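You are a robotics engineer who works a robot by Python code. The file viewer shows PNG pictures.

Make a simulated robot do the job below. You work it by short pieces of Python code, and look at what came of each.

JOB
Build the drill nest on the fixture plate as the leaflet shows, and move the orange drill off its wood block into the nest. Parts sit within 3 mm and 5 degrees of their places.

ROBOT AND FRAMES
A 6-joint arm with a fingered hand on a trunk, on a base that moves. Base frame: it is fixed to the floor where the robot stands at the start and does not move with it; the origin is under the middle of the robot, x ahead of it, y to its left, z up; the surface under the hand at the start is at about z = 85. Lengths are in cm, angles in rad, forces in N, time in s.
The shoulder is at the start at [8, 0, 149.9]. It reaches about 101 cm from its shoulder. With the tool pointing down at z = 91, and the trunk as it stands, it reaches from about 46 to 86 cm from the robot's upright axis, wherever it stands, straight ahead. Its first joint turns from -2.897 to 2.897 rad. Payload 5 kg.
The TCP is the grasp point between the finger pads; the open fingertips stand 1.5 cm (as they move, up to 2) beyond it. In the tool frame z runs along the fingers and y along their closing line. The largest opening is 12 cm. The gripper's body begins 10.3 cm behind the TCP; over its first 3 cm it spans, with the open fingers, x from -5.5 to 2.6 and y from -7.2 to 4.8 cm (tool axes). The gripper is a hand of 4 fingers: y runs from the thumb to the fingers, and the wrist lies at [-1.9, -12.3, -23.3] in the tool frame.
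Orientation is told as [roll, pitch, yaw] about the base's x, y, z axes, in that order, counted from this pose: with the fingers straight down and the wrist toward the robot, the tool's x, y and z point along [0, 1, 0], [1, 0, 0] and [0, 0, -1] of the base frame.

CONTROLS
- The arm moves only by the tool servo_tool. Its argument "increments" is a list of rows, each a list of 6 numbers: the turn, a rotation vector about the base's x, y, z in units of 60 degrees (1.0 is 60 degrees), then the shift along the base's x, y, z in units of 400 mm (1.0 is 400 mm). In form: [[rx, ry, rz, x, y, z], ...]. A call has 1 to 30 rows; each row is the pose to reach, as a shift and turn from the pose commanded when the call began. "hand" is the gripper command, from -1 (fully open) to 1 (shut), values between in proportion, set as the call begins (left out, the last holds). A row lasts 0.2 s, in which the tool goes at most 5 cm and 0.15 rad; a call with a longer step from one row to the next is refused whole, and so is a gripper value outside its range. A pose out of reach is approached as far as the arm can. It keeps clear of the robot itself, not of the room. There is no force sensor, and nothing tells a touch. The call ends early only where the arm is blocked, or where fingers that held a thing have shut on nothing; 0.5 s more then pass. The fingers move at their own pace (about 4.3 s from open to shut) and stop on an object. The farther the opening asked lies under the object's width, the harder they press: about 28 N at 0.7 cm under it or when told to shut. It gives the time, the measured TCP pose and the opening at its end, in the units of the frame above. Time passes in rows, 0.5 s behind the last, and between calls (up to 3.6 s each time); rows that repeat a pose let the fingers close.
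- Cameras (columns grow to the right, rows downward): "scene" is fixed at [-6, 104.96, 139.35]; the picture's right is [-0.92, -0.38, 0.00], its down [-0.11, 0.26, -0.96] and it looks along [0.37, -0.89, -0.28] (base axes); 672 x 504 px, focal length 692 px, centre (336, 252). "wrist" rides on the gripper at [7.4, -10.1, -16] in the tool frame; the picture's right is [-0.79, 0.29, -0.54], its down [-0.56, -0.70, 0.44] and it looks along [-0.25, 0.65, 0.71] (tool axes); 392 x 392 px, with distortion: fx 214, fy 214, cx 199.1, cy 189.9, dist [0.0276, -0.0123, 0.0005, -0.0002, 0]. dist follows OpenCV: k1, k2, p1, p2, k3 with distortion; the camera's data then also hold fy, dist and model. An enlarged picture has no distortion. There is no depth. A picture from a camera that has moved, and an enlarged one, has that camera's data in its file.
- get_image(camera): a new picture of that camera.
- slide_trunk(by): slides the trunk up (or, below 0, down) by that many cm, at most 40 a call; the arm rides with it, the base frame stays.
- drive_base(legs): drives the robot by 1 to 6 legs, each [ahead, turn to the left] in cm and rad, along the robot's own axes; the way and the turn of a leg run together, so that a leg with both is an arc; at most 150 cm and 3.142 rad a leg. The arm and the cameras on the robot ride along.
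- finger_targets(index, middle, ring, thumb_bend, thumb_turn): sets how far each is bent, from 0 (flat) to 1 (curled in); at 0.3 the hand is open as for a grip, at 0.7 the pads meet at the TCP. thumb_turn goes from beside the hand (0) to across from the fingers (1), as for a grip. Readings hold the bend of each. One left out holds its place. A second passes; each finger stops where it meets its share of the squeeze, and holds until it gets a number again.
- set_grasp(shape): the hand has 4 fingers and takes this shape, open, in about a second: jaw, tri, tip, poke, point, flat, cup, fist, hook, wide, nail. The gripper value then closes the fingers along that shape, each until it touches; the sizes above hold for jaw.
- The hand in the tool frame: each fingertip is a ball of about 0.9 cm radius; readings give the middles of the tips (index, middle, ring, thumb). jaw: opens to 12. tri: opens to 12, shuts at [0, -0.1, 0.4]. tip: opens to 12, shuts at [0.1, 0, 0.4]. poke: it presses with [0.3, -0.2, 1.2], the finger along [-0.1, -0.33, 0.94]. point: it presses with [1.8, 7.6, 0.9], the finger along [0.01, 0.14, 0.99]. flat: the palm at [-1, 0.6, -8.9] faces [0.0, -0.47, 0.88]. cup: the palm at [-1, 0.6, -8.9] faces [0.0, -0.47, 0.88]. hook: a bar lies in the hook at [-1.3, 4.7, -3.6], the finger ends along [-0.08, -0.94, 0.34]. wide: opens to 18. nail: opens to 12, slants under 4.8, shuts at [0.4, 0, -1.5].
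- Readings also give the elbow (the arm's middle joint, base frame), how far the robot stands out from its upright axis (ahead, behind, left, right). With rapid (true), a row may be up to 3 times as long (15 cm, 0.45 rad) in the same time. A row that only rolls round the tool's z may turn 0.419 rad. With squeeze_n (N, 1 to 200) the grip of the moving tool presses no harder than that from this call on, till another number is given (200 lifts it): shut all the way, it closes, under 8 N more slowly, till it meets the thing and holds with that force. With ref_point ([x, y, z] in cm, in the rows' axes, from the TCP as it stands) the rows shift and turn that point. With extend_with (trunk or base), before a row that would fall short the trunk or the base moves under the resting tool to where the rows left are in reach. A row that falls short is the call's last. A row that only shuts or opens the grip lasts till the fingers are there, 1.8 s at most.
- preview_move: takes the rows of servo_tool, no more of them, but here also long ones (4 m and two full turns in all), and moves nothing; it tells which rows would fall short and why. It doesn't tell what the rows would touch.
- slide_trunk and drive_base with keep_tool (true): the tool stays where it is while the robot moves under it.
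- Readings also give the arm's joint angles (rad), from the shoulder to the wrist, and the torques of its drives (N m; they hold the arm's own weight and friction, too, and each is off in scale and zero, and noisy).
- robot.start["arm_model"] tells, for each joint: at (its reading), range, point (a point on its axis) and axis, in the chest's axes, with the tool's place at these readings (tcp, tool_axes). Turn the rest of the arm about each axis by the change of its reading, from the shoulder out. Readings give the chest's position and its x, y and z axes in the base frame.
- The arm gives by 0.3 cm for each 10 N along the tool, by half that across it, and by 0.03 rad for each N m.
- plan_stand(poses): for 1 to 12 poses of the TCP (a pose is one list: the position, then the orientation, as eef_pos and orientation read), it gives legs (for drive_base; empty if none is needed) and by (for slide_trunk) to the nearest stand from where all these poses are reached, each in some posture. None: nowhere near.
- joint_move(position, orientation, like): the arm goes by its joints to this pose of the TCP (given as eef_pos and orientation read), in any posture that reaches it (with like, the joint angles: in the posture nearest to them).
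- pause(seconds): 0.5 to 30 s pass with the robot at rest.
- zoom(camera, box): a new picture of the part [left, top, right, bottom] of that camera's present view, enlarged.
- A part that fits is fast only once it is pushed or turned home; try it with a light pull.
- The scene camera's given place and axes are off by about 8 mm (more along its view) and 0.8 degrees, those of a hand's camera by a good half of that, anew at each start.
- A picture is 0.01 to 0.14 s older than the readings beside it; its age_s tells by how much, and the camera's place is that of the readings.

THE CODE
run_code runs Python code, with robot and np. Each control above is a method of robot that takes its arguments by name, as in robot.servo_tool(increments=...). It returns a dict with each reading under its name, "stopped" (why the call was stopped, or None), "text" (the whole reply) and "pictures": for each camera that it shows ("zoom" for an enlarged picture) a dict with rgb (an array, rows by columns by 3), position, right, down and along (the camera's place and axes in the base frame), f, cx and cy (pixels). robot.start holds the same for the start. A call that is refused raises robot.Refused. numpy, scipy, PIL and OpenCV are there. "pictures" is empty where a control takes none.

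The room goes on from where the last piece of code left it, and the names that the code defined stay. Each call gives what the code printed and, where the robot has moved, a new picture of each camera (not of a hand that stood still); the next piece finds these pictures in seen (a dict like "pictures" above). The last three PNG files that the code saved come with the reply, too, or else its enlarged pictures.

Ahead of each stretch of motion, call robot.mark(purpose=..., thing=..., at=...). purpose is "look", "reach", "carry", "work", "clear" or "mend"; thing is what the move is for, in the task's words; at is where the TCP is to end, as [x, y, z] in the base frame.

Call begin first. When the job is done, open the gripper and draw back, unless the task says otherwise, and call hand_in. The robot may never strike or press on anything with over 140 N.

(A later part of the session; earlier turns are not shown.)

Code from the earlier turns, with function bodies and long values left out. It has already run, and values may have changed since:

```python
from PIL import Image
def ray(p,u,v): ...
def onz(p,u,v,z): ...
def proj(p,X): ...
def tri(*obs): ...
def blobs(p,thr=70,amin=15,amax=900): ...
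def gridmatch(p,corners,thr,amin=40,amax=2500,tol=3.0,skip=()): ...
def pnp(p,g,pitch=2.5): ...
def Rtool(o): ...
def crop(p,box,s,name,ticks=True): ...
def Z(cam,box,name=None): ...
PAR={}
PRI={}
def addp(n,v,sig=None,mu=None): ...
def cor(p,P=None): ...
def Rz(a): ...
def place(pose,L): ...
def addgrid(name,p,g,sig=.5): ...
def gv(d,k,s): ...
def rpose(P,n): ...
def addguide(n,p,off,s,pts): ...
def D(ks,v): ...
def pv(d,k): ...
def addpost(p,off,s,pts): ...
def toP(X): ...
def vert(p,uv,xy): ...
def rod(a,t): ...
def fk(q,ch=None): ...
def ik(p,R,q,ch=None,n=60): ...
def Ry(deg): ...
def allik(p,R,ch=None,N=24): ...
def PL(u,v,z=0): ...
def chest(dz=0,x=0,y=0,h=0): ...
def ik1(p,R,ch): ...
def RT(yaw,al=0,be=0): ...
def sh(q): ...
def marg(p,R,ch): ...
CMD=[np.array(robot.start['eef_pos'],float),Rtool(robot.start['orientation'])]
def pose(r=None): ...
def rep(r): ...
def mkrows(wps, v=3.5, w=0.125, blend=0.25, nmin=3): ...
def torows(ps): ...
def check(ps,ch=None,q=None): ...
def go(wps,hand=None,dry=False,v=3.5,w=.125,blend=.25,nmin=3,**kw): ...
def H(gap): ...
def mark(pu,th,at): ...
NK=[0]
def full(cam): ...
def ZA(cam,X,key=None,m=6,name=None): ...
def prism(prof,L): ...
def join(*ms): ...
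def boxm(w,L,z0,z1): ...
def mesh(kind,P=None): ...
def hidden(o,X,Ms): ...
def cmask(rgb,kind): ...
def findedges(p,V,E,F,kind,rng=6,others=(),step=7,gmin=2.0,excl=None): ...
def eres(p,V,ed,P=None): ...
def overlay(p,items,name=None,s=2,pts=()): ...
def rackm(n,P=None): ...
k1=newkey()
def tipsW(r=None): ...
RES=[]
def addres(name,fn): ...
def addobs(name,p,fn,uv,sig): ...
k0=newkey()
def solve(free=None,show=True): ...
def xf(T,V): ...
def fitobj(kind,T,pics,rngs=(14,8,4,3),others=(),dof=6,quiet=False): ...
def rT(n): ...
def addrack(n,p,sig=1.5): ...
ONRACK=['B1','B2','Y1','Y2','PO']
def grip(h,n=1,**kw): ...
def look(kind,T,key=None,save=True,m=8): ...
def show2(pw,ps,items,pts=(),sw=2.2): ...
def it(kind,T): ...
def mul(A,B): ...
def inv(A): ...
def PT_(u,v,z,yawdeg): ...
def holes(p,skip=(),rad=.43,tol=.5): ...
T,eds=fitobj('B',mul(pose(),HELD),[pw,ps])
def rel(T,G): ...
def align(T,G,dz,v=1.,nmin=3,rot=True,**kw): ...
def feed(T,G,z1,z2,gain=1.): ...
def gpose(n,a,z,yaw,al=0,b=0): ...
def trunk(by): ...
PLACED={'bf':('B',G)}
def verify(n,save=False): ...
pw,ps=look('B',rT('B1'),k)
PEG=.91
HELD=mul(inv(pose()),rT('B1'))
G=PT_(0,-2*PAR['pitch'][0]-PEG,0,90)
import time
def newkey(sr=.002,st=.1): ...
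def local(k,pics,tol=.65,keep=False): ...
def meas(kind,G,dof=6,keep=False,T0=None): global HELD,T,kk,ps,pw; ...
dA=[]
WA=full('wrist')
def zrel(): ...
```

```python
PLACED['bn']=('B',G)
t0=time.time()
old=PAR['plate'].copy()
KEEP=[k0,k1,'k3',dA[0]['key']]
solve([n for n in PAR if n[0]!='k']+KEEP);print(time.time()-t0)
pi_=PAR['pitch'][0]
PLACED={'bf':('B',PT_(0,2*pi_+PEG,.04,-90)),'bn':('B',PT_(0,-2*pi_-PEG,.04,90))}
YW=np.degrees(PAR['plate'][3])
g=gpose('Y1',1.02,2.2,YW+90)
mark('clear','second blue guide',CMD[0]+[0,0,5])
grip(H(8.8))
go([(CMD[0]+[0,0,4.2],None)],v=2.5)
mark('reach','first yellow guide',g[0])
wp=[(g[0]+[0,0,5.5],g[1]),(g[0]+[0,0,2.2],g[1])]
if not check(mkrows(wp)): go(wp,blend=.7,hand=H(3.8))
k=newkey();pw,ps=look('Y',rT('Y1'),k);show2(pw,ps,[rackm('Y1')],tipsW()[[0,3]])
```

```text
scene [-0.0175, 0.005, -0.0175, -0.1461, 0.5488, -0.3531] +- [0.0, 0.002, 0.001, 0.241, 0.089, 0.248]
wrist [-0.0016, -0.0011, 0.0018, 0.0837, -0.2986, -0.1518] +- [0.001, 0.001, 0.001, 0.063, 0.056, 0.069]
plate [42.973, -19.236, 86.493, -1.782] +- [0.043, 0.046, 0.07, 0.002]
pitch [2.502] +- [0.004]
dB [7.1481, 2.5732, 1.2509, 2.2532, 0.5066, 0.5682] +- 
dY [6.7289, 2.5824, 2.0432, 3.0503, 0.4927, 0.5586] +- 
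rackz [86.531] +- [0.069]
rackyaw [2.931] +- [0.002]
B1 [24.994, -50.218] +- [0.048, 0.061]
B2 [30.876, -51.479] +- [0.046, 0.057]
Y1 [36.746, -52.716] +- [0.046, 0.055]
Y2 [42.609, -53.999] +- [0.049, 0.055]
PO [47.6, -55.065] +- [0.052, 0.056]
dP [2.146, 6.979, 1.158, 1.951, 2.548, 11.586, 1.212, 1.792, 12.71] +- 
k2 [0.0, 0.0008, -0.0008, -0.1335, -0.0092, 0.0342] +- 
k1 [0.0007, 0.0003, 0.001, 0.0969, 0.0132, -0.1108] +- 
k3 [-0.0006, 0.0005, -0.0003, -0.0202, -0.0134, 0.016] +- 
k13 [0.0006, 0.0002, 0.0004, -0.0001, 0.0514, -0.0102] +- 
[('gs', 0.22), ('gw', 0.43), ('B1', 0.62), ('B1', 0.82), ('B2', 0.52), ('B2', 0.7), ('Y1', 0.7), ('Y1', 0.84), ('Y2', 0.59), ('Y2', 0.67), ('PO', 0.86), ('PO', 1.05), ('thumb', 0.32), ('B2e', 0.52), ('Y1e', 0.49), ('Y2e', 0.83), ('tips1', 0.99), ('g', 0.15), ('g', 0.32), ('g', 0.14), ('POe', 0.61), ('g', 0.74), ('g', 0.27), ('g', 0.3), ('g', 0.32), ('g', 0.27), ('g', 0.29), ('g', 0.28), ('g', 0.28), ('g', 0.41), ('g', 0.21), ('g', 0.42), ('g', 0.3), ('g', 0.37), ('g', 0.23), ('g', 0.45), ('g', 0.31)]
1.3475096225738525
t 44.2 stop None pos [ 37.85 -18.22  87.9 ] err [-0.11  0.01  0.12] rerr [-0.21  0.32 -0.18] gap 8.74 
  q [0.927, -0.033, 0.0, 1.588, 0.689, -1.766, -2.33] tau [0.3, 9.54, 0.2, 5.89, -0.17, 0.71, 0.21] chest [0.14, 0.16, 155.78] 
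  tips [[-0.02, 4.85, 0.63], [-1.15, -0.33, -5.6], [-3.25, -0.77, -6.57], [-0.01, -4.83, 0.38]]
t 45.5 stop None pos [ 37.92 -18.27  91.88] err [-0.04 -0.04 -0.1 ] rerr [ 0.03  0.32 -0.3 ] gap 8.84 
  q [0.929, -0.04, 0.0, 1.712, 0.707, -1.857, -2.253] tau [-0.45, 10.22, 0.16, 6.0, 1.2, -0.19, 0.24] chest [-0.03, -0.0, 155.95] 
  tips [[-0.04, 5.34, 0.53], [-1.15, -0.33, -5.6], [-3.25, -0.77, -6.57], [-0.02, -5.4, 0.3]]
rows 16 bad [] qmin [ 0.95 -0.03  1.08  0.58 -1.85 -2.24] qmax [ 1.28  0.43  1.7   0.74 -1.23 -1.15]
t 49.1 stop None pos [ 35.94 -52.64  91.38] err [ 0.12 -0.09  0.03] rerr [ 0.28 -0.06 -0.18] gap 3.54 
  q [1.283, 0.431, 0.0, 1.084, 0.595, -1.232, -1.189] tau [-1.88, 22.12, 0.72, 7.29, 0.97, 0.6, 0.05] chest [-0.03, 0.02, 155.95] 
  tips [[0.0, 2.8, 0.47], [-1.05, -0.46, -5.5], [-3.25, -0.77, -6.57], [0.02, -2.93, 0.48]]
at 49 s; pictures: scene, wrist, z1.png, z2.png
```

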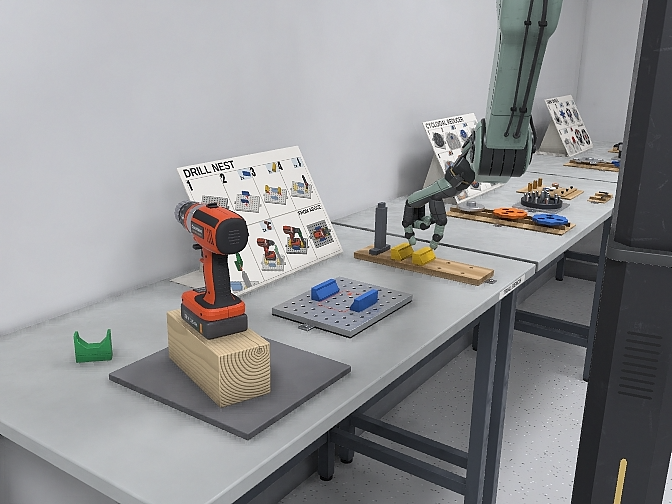

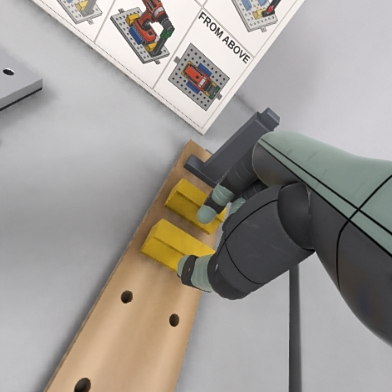

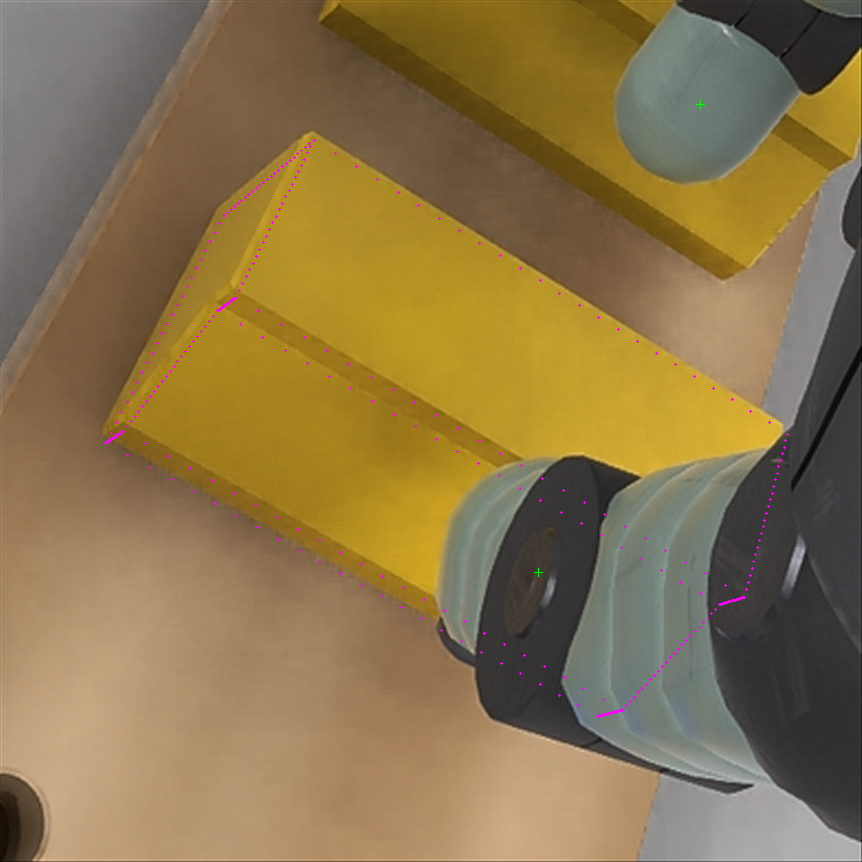

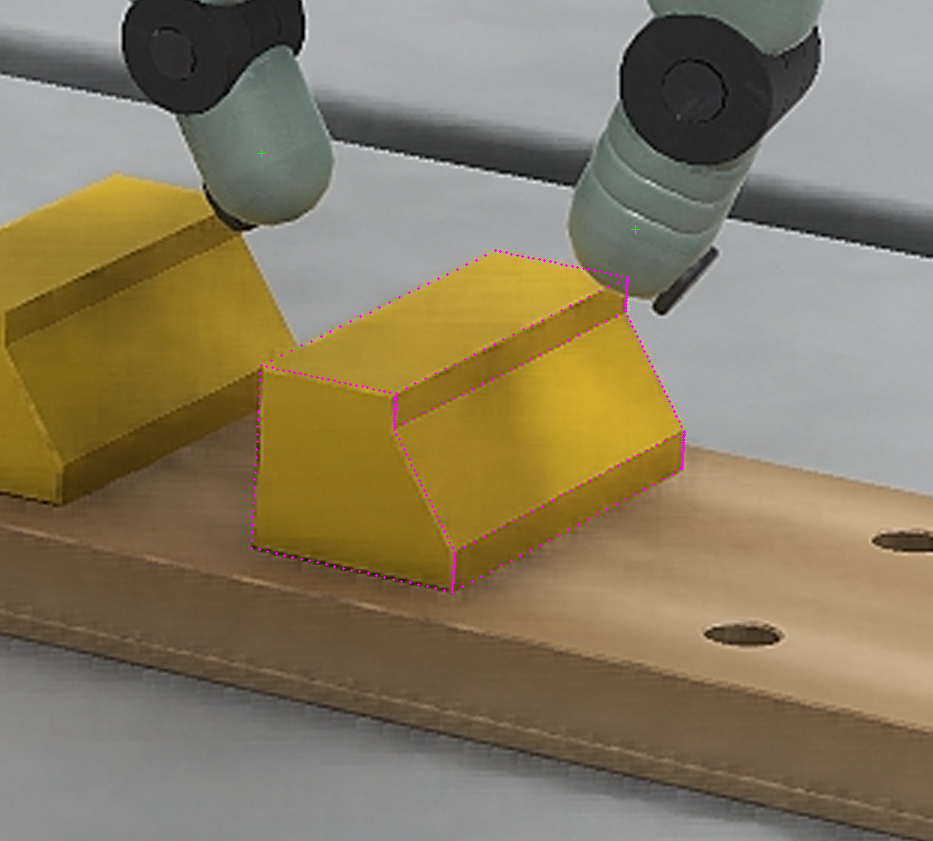

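```python
lf=Z('wrist',[163,42,235,114]);crop(lf,[0,0,392,392],3,'z3.png')
go([(g[0]+[-.05,.01,.03],g[1])],v=1.2)
r=grip(1,squeeze_n=20)
k=newkey();pw,ps=look('Y',rT('Y1'),k);show2(pw,ps,[rackm('Y1')],tipsW()[[0,3]])
```

```text
t 50.3 stop None pos [ 35.88 -52.58  89.3 ] err [ 0.11 -0.04  0.12] rerr [ 0.13 -0.2  -0.07] gap 3.54 
  q [1.283, 0.443, 0.0, 1.0, 0.613, -1.173, -1.234] tau [-1.05, 20.31, 0.25, 6.74, 1.02, 0.39, 0.15] chest [-0.03, 0.01, 155.95] 
  tips [[0.0, 2.8, 0.47], [-1.05, -0.46, -5.5], [-3.25, -0.77, -6.57], [0.02, -2.93, 0.48]]
t 51.8 stop None pos [ 35.81 -52.89  89.28] err [ 0.04 -0.35  0.1 ] rerr [-0.07 -0.04 -0.47] gap 1.3 
  q [1.283, 0.443, 0.0, 1.002, 0.609, -1.169, -1.23] tau [-1.73, 18.18, 1.04, 5.59, 1.18, -0.51, 0.22] chest [0.03, -0.07, 155.88] 
  tips [[0.94, 1.31, 0.58], [-1.14, -0.48, -6.19], [-3.34, -0.76, -7.1], [0.23, -1.89, 0.36]]
at 52 s; pictures: scene, wrist, z3.png, z1.png, z2.png
```

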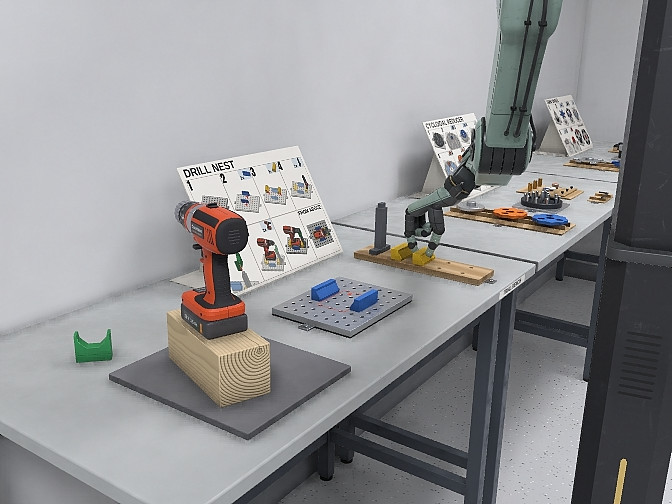

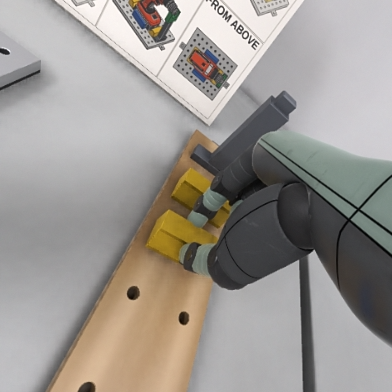

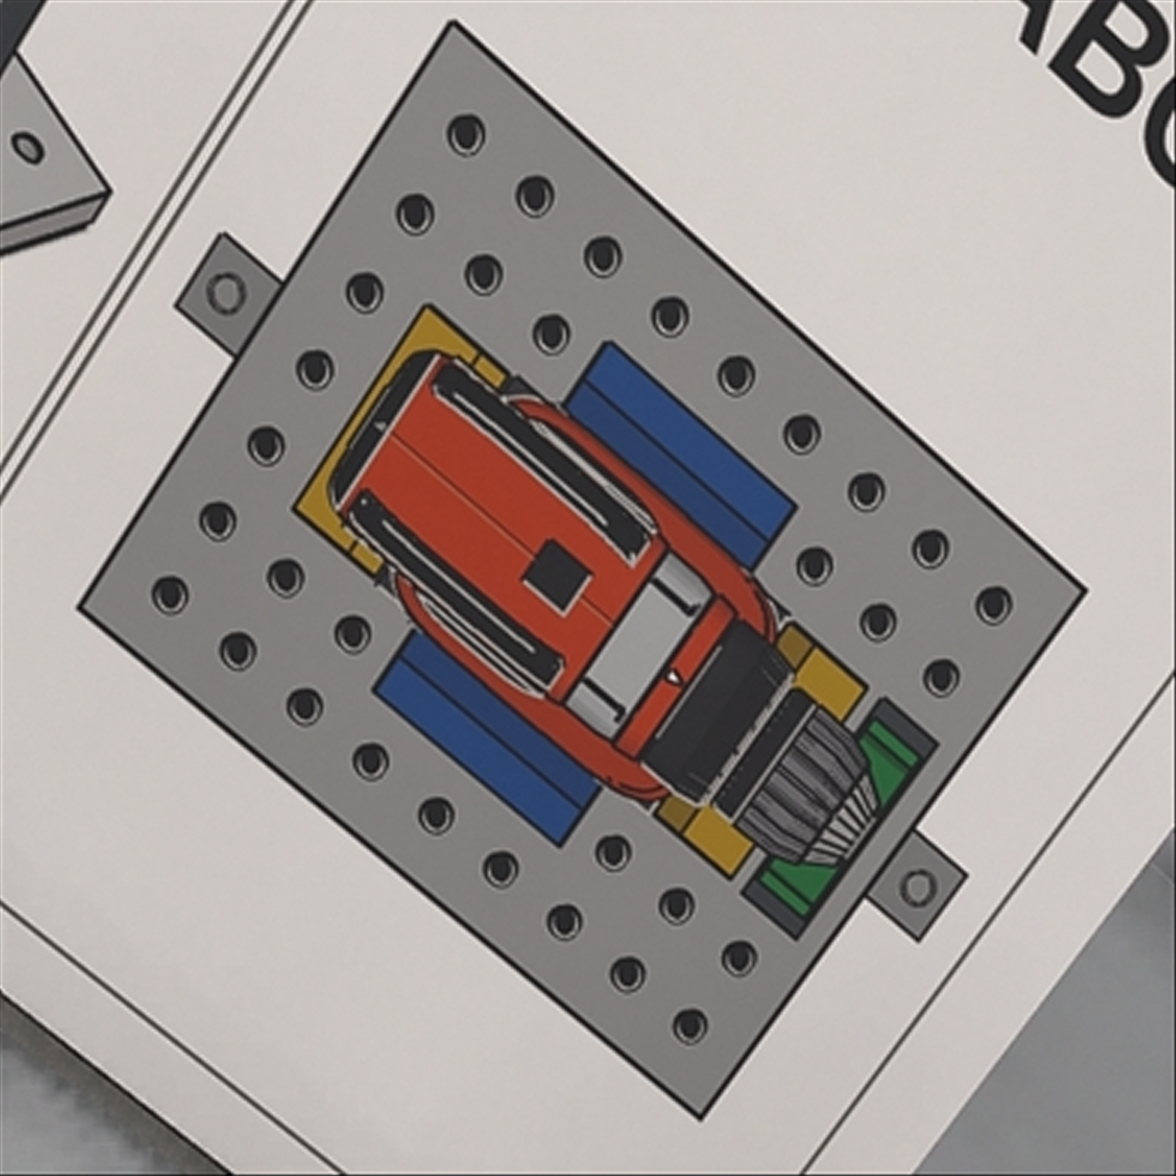

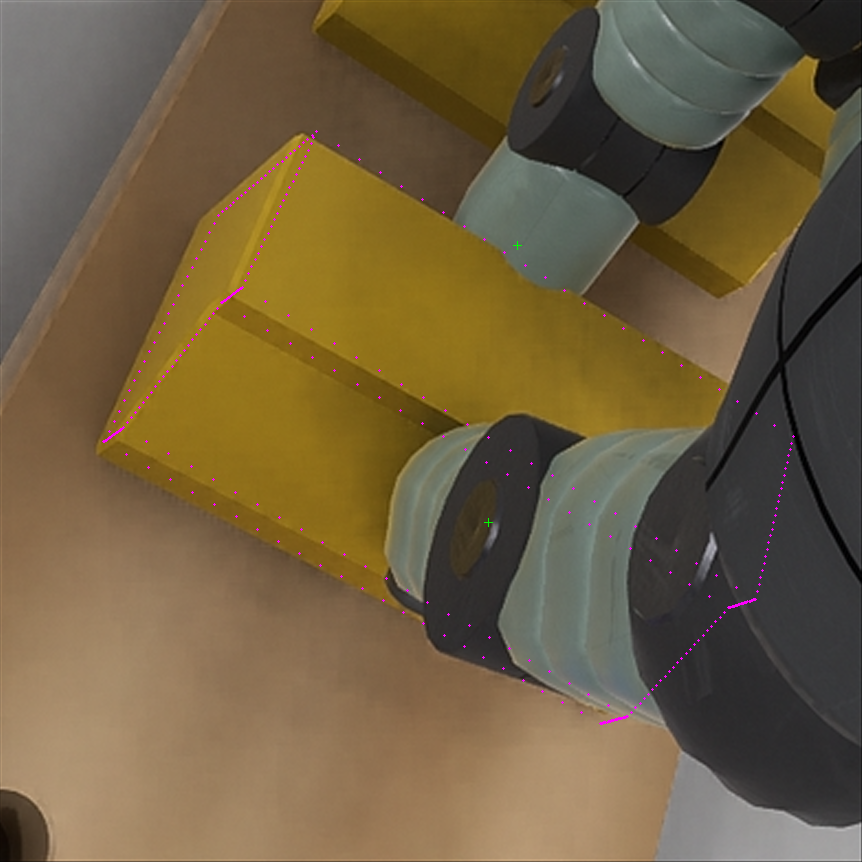

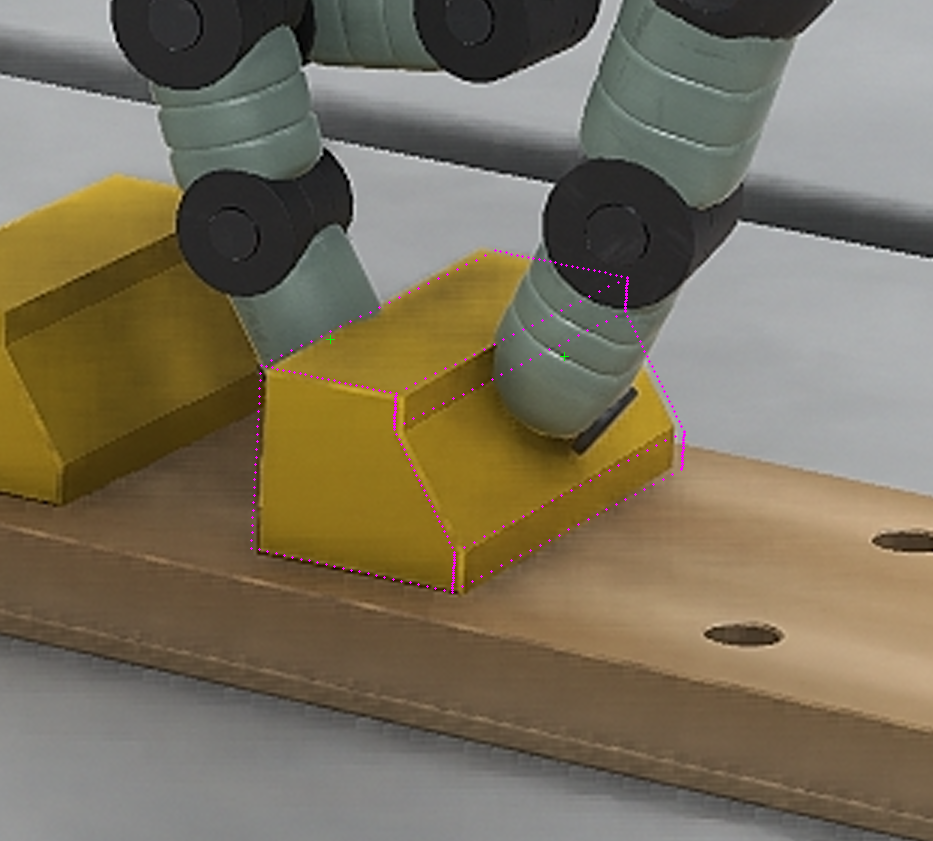

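```python
mark('mend','first yellow guide',g[0])
r=grip(1,squeeze_n=7)
k=newkey();pw,ps=look('Y',rT('Y1'),k);show2(pw,ps,[rackm('Y1')],tipsW()[[0,3]])
```

```text
t 52.5 stop None pos [ 35.82 -52.55  89.36] err [ 0.05 -0.01  0.18] rerr [ 0.11 -0.02 -0.13] gap 1.27 
  q [1.283, 0.443, 0.0, 1.002, 0.611, -1.175, -1.232] tau [-1.44, 20.82, 0.49, 6.2, 0.89, 0.38, 0.13] chest [-0.1, -0.1, 155.87] 
  tips [[0.1, 1.48, 0.53], [-1.16, -0.31, -6.9], [-3.32, -0.65, -7.69], [0.0, -1.85, 0.43]]
at 53 s; pictures: scene, wrist, z1.png, z2.png
```

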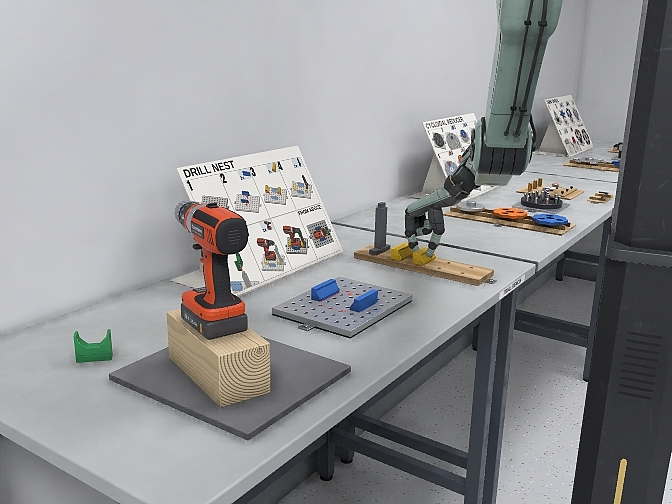

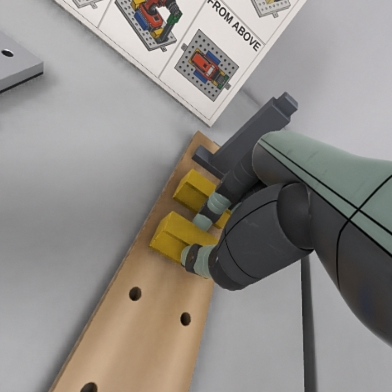

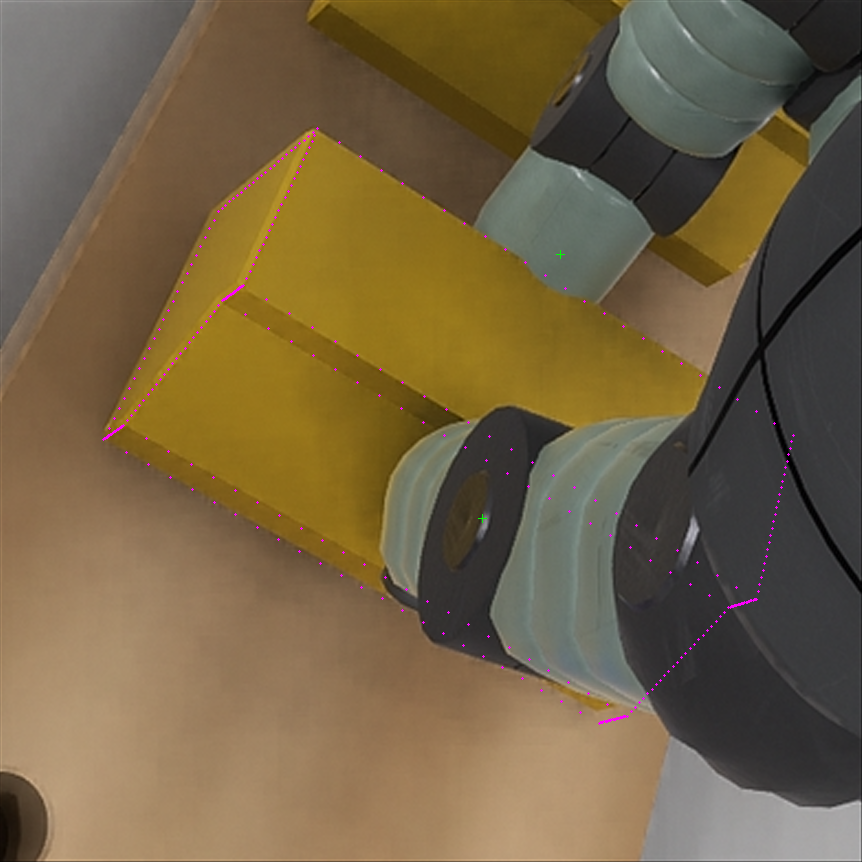

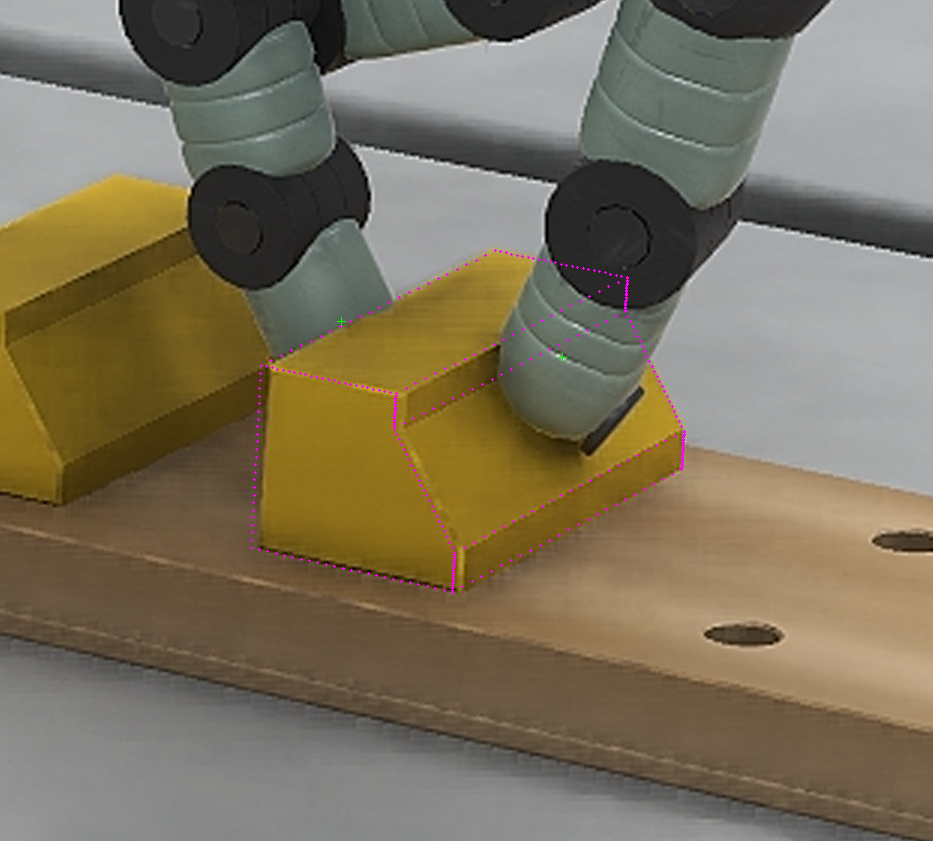

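```python
HELD=mul(inv(pose()),rT('Y1'));ONRACK.remove('Y1')
G=PT_(3*pi_+PEG,0,0,180)
tg=mul((G[0]+[0,0,1.6],G[1]),inv(HELD));print(tg[0])
mark('carry','first yellow guide',tg[0]-[0,0,1.6])
r=go([(CMD[0]+[0,0,2.2],None)],v=.7)
k=newkey();pw,ps=look('Y',mul(pose(),HELD),k)
T,e=fitobj('Y',mul(pose(),HELD),[pw,ps],rngs=(16,12,8,4,3));print(rel(T,mul(pose(),HELD)))
show2(pw,ps,[it('Y',T)],tipsW()[[0,3]])
```

```text
[ 41.38 -26.54  90.92]
t 54.2 stop None pos [ 35.77 -52.55  91.22] err [-0.   -0.01 -0.16] rerr [ 0.09 -0.14 -0.12] gap 1.33 
  q [1.285, 0.426, 0.0, 1.089, 0.597, -1.232, -1.192] tau [-1.47, 21.12, 1.45, 7.17, 1.08, 0.49, 0.27] chest [-0.08, -0.1, 155.87] 
  tips [[0.1, 1.48, 0.53], [-1.07, -0.22, -6.92], [-3.31, -0.57, -7.76], [0.08, -2.01, 0.43]]
fit Y [(83, 0.35), (84, 0.63)]
('d', [-0.142, 0.15, 0.087], 'rot', array([ 1.44,  1.37, -1.85]))
at 54 s; pictures: scene, wrist, z1.png, z2.png
```

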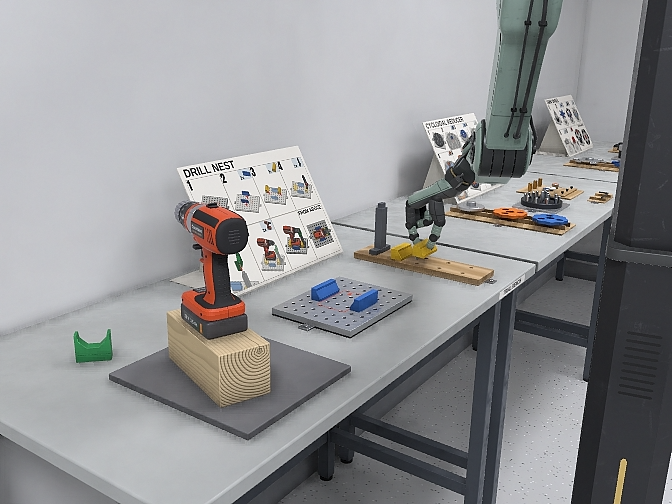

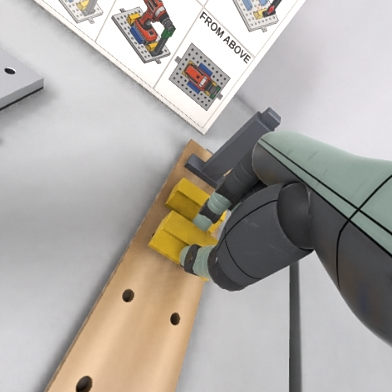

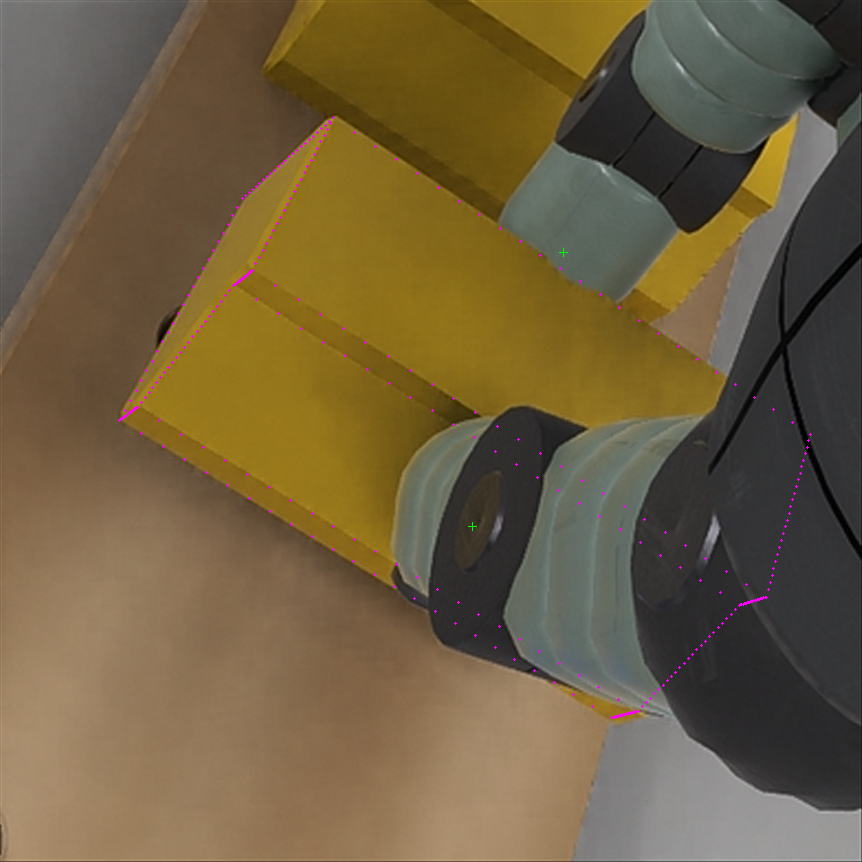

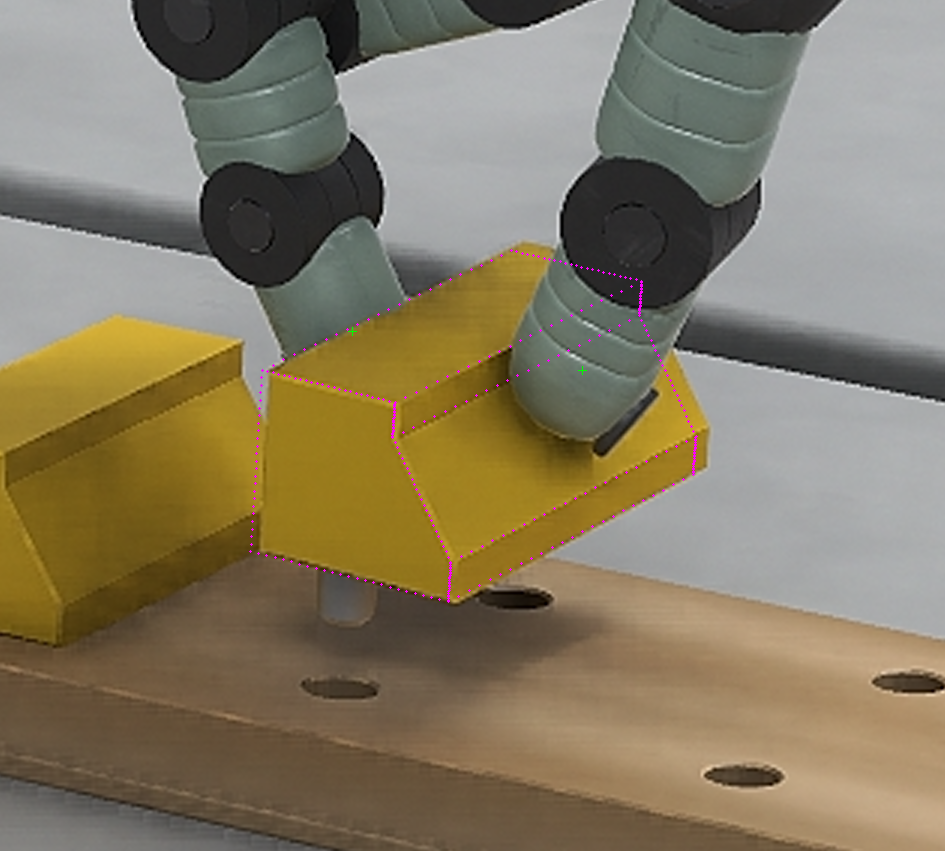

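```python
HELD=mul(inv(pose()),T)
tg=mul((G[0]+[0,0,1.6],G[1]),inv(HELD))
d=tg[0]-CMD[0];Rc=CMD[1]
wp=[(CMD[0]+d*.15+[0,0,1.8],Rz(np.radians(-4))@Rc),(tg[0]-d*.1+[0,0,2.2],Rz(np.radians(3))@tg[1]),tg]
if not check(mkrows(wp)): go(wp,blend=.8)
meas('Y',G,keep=True)
```

```text
rows 16 bad [] qmin [ 0.41 -0.07  1.16 -0.6  -1.49 -1.15] qmax [ 1.27  0.39  1.8   0.58 -1.08  1.35]
t 57.8 stop None pos [ 41.46 -26.3   90.91] err [0.02 0.17 0.05] rerr [-0.32  0.03 -0.1 ] gap 1.4 
  q [0.408, -0.052, 0.0, 1.721, -0.604, -1.496, 1.347] tau [0.09, 12.51, 0.67, 7.33, -1.26, 0.52, 0.11] chest [-0.09, -0.07, 155.87] 
  tips [[0.1, 1.48, 0.53], [-1.07, -0.22, -6.92], [-3.31, -0.57, -7.76], [-0.08, -2.0, 0.28]]
holes 1 mean [0.108, -0.024, 0.821, 0.863] sd [0.0, 0.0, 0.0, 0.0]
holes 15 mean [0.122, -0.029, 0.804, 0.838] sd [0.013, 0.009, 0.014, 0.017]
holes 1 mean [-0.005, -0.006, 0.823, 0.856] sd [0.0, 0.0, 0.0, 0.0]
holes 16 mean [0.002, 0.0, 0.806, 0.839] sd [0.006, 0.006, 0.017, 0.016]
fit Y [(58, 0.43), (93, 0.35)]
('d', [0.233, -0.068, 1.797], 'rot', array([ 1.41,  0.33, -0.1 ])) key [0.05 0.12 0.01]
pegs [[0.222, -0.045, 0.731], [0.232, -0.046, 0.854]]
at 58 s; pictures: scene, wrist, z1.png, z2.png
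```

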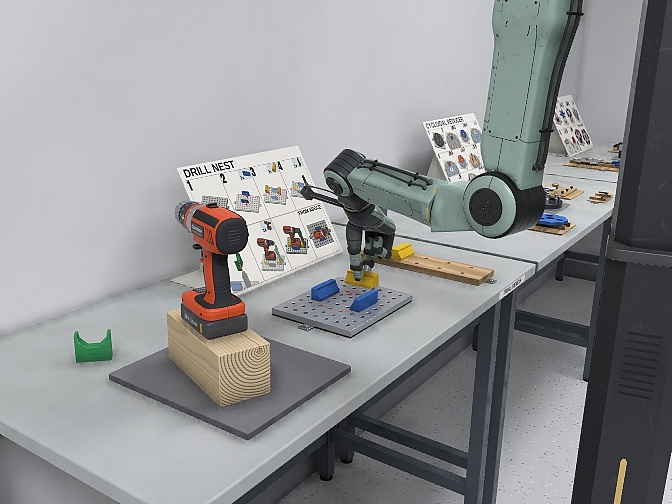

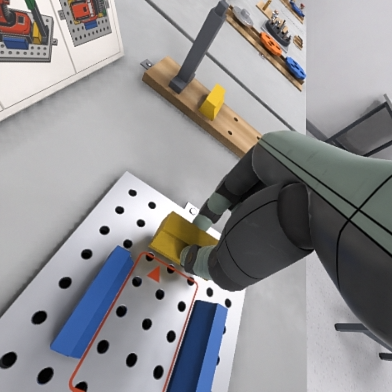

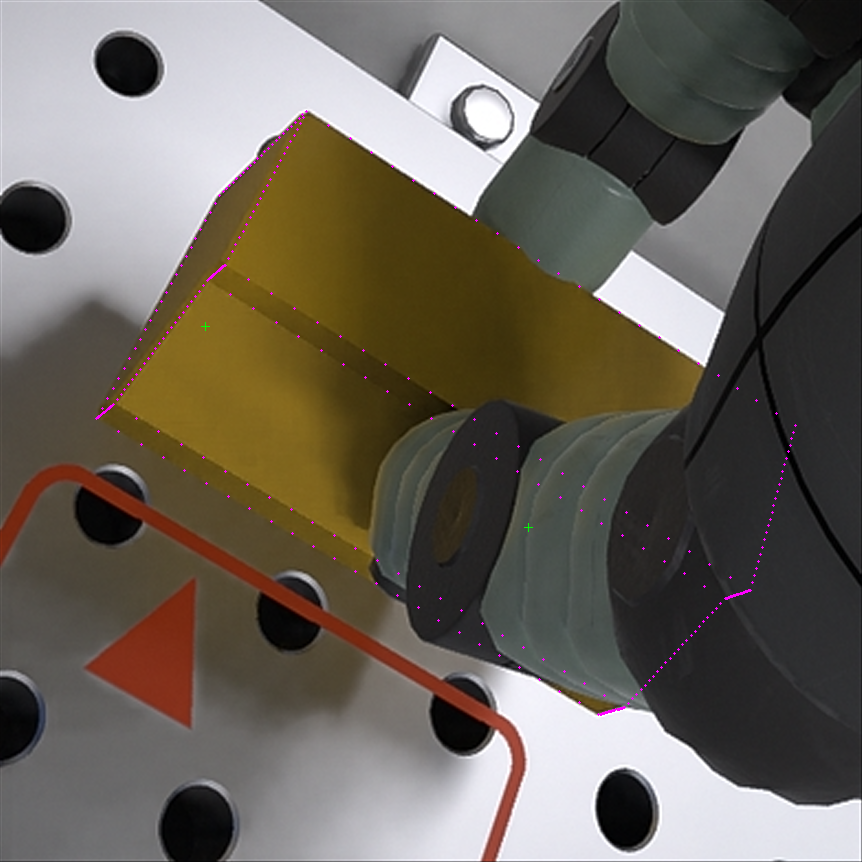

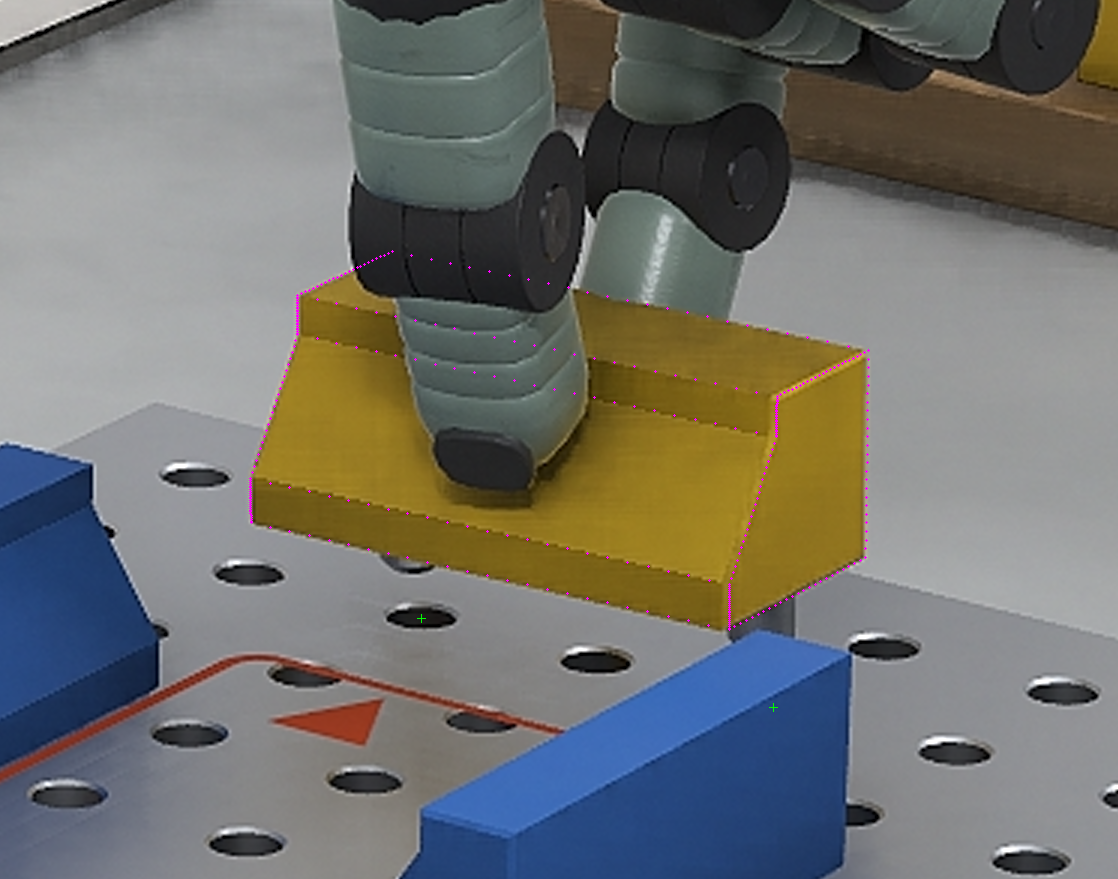

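```python
uv=proj(cor(ps),it('Y',T)[0])*3;lo=np.maximum(uv.min(0)-250,0).astype(int)
for a in (.8,.9,1.): print(a,(proj(cor(ps),xf(T,[[a,-2.5,-1],[a,2.5,-1]]))*3-lo).ravel())
align(T,G,1.2)
meas('Y',G)
```

```text
0.8 [414.42 562.48 766.68 641.37]
0.9 [409.86 564.78 762.22 643.76]
1.0 [405.3  567.09 757.76 646.15]
t 58.6 stop None pos [ 41.26 -26.65  90.26] err [ 0.    0.04 -0.01] rerr [ 0.   -0.15 -0.13] gap 1.39 
  q [0.428, -0.066, 0.0, 1.716, -0.586, -1.45, 1.356] tau [-1.55, 9.82, 0.34, 7.94, -1.19, 0.69, 0.33] chest [-0.08, -0.08, 155.87] 
  tips [[0.1, 1.48, 0.53], [-1.07, -0.22, -6.92], [-3.31, -0.57, -7.76], [-0.08, -2.0, 0.28]]
holes 1 mean [0.071, -0.017, 0.811, 0.867] sd [0.0, 0.0, 0.0, 0.0]
holes 16 mean [0.066, -0.019, 0.805, 0.844] sd [0.009, 0.013, 0.012, 0.016]
holes 1 mean [-0.003, -0.005, 0.82, 0.856] sd [0.0, 0.0, 0.0, 0.0]
holes 16 mean [0.001, 0.0, 0.806, 0.843] sd [0.005, 0.008, 0.014, 0.015]
fit Y [(55, 0.31), (86, 0.32)]
('d', [0.003, -0.009, 1.0], 'rot', array([ 0.66, -0.67,  1.36])) key [ 0.02  0.05 -0.04]
pegs [[0.074, 0.025, -0.017], [-0.045, 0.023, 0.04]]
at 59 s; pictures: scene, wrist, z1.png, z2.png
```

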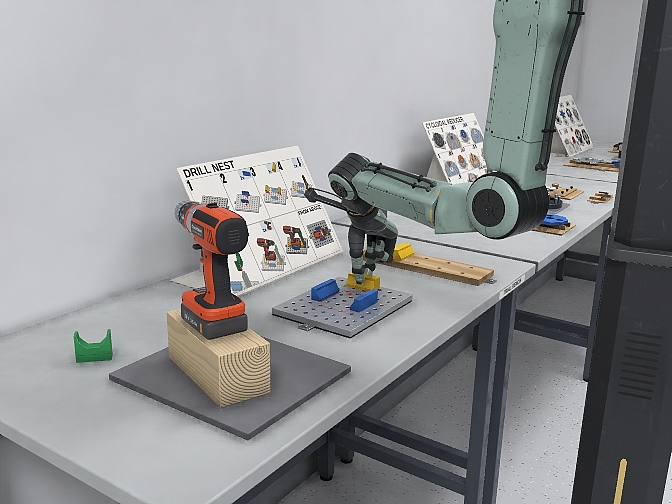

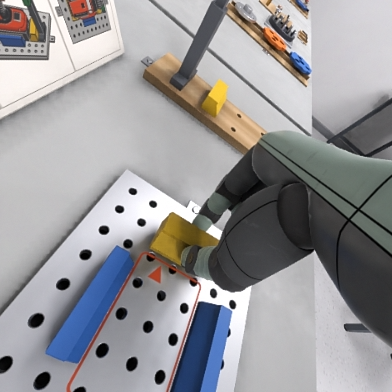

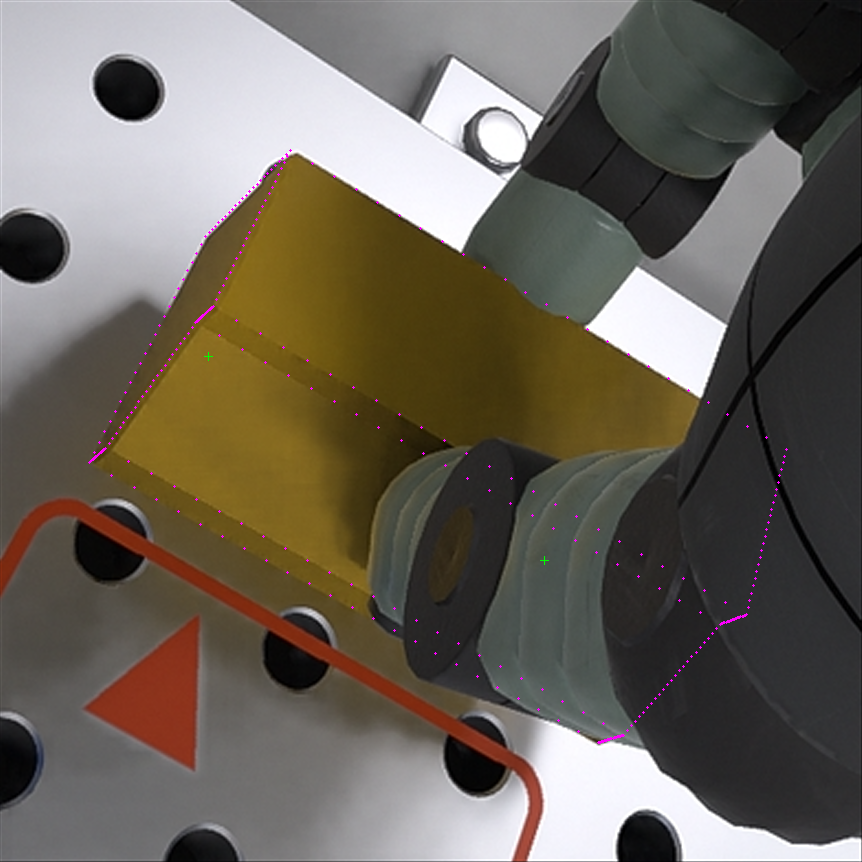

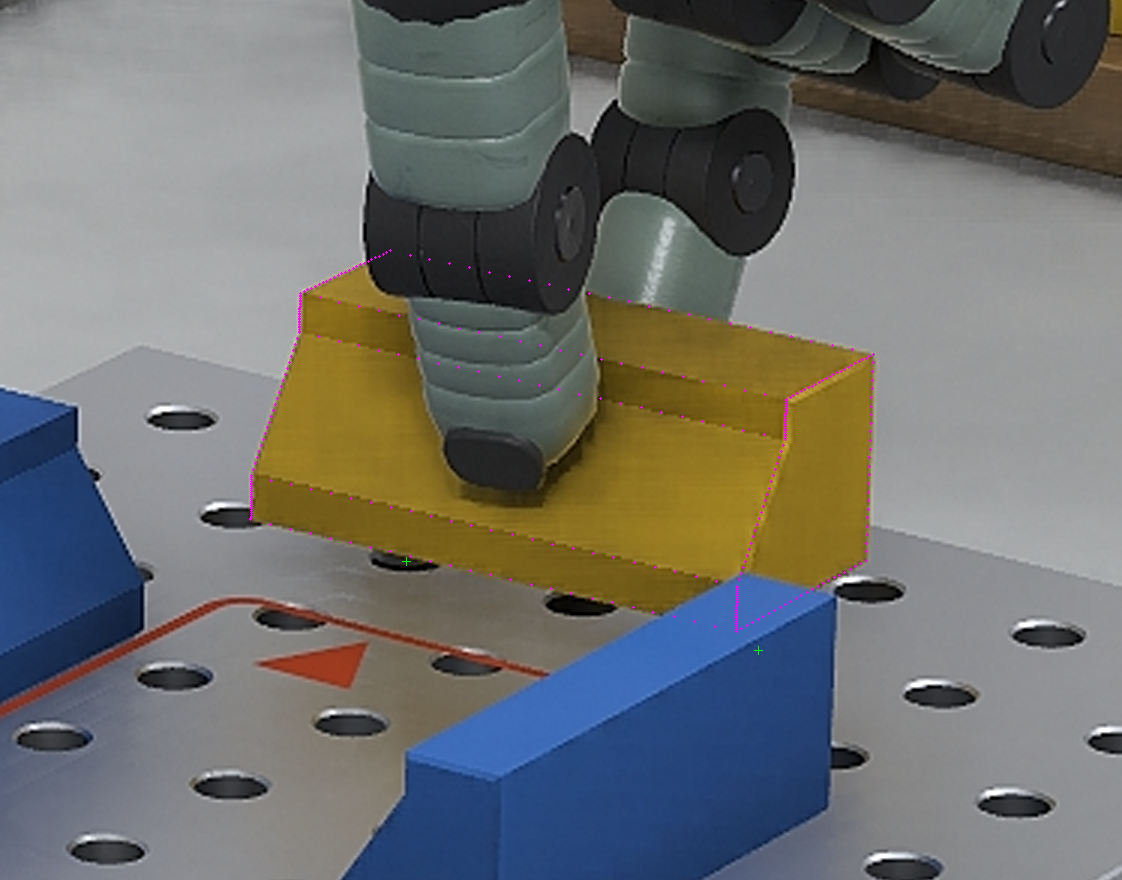

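```python
oth=[(it(*PLACED[m])[0],it(*PLACED[m])[2]) for m in PLACED]
for z in (1.0,1.15):
    T2,e=fitobj('Y',(G[0]+[0,0,z],G[1]),[pw,ps],rngs=(5,4,3,3),others=oth);print(rel(T2,G))
show2(pw,ps,[it('Y',T2)])
```

```text
fit Y [(54, 0.28), (86, 0.33)]
('d', [0.007, -0.006, 1.001], 'rot', array([ 0.69, -0.69,  1.25]))
fit Y [(54, 0.28), (86, 0.33)]
('d', [0.007, -0.006, 1.001], 'rot', array([ 0.69, -0.69,  1.25]))
at 59 s; pictures: z1.png, z2.png
```

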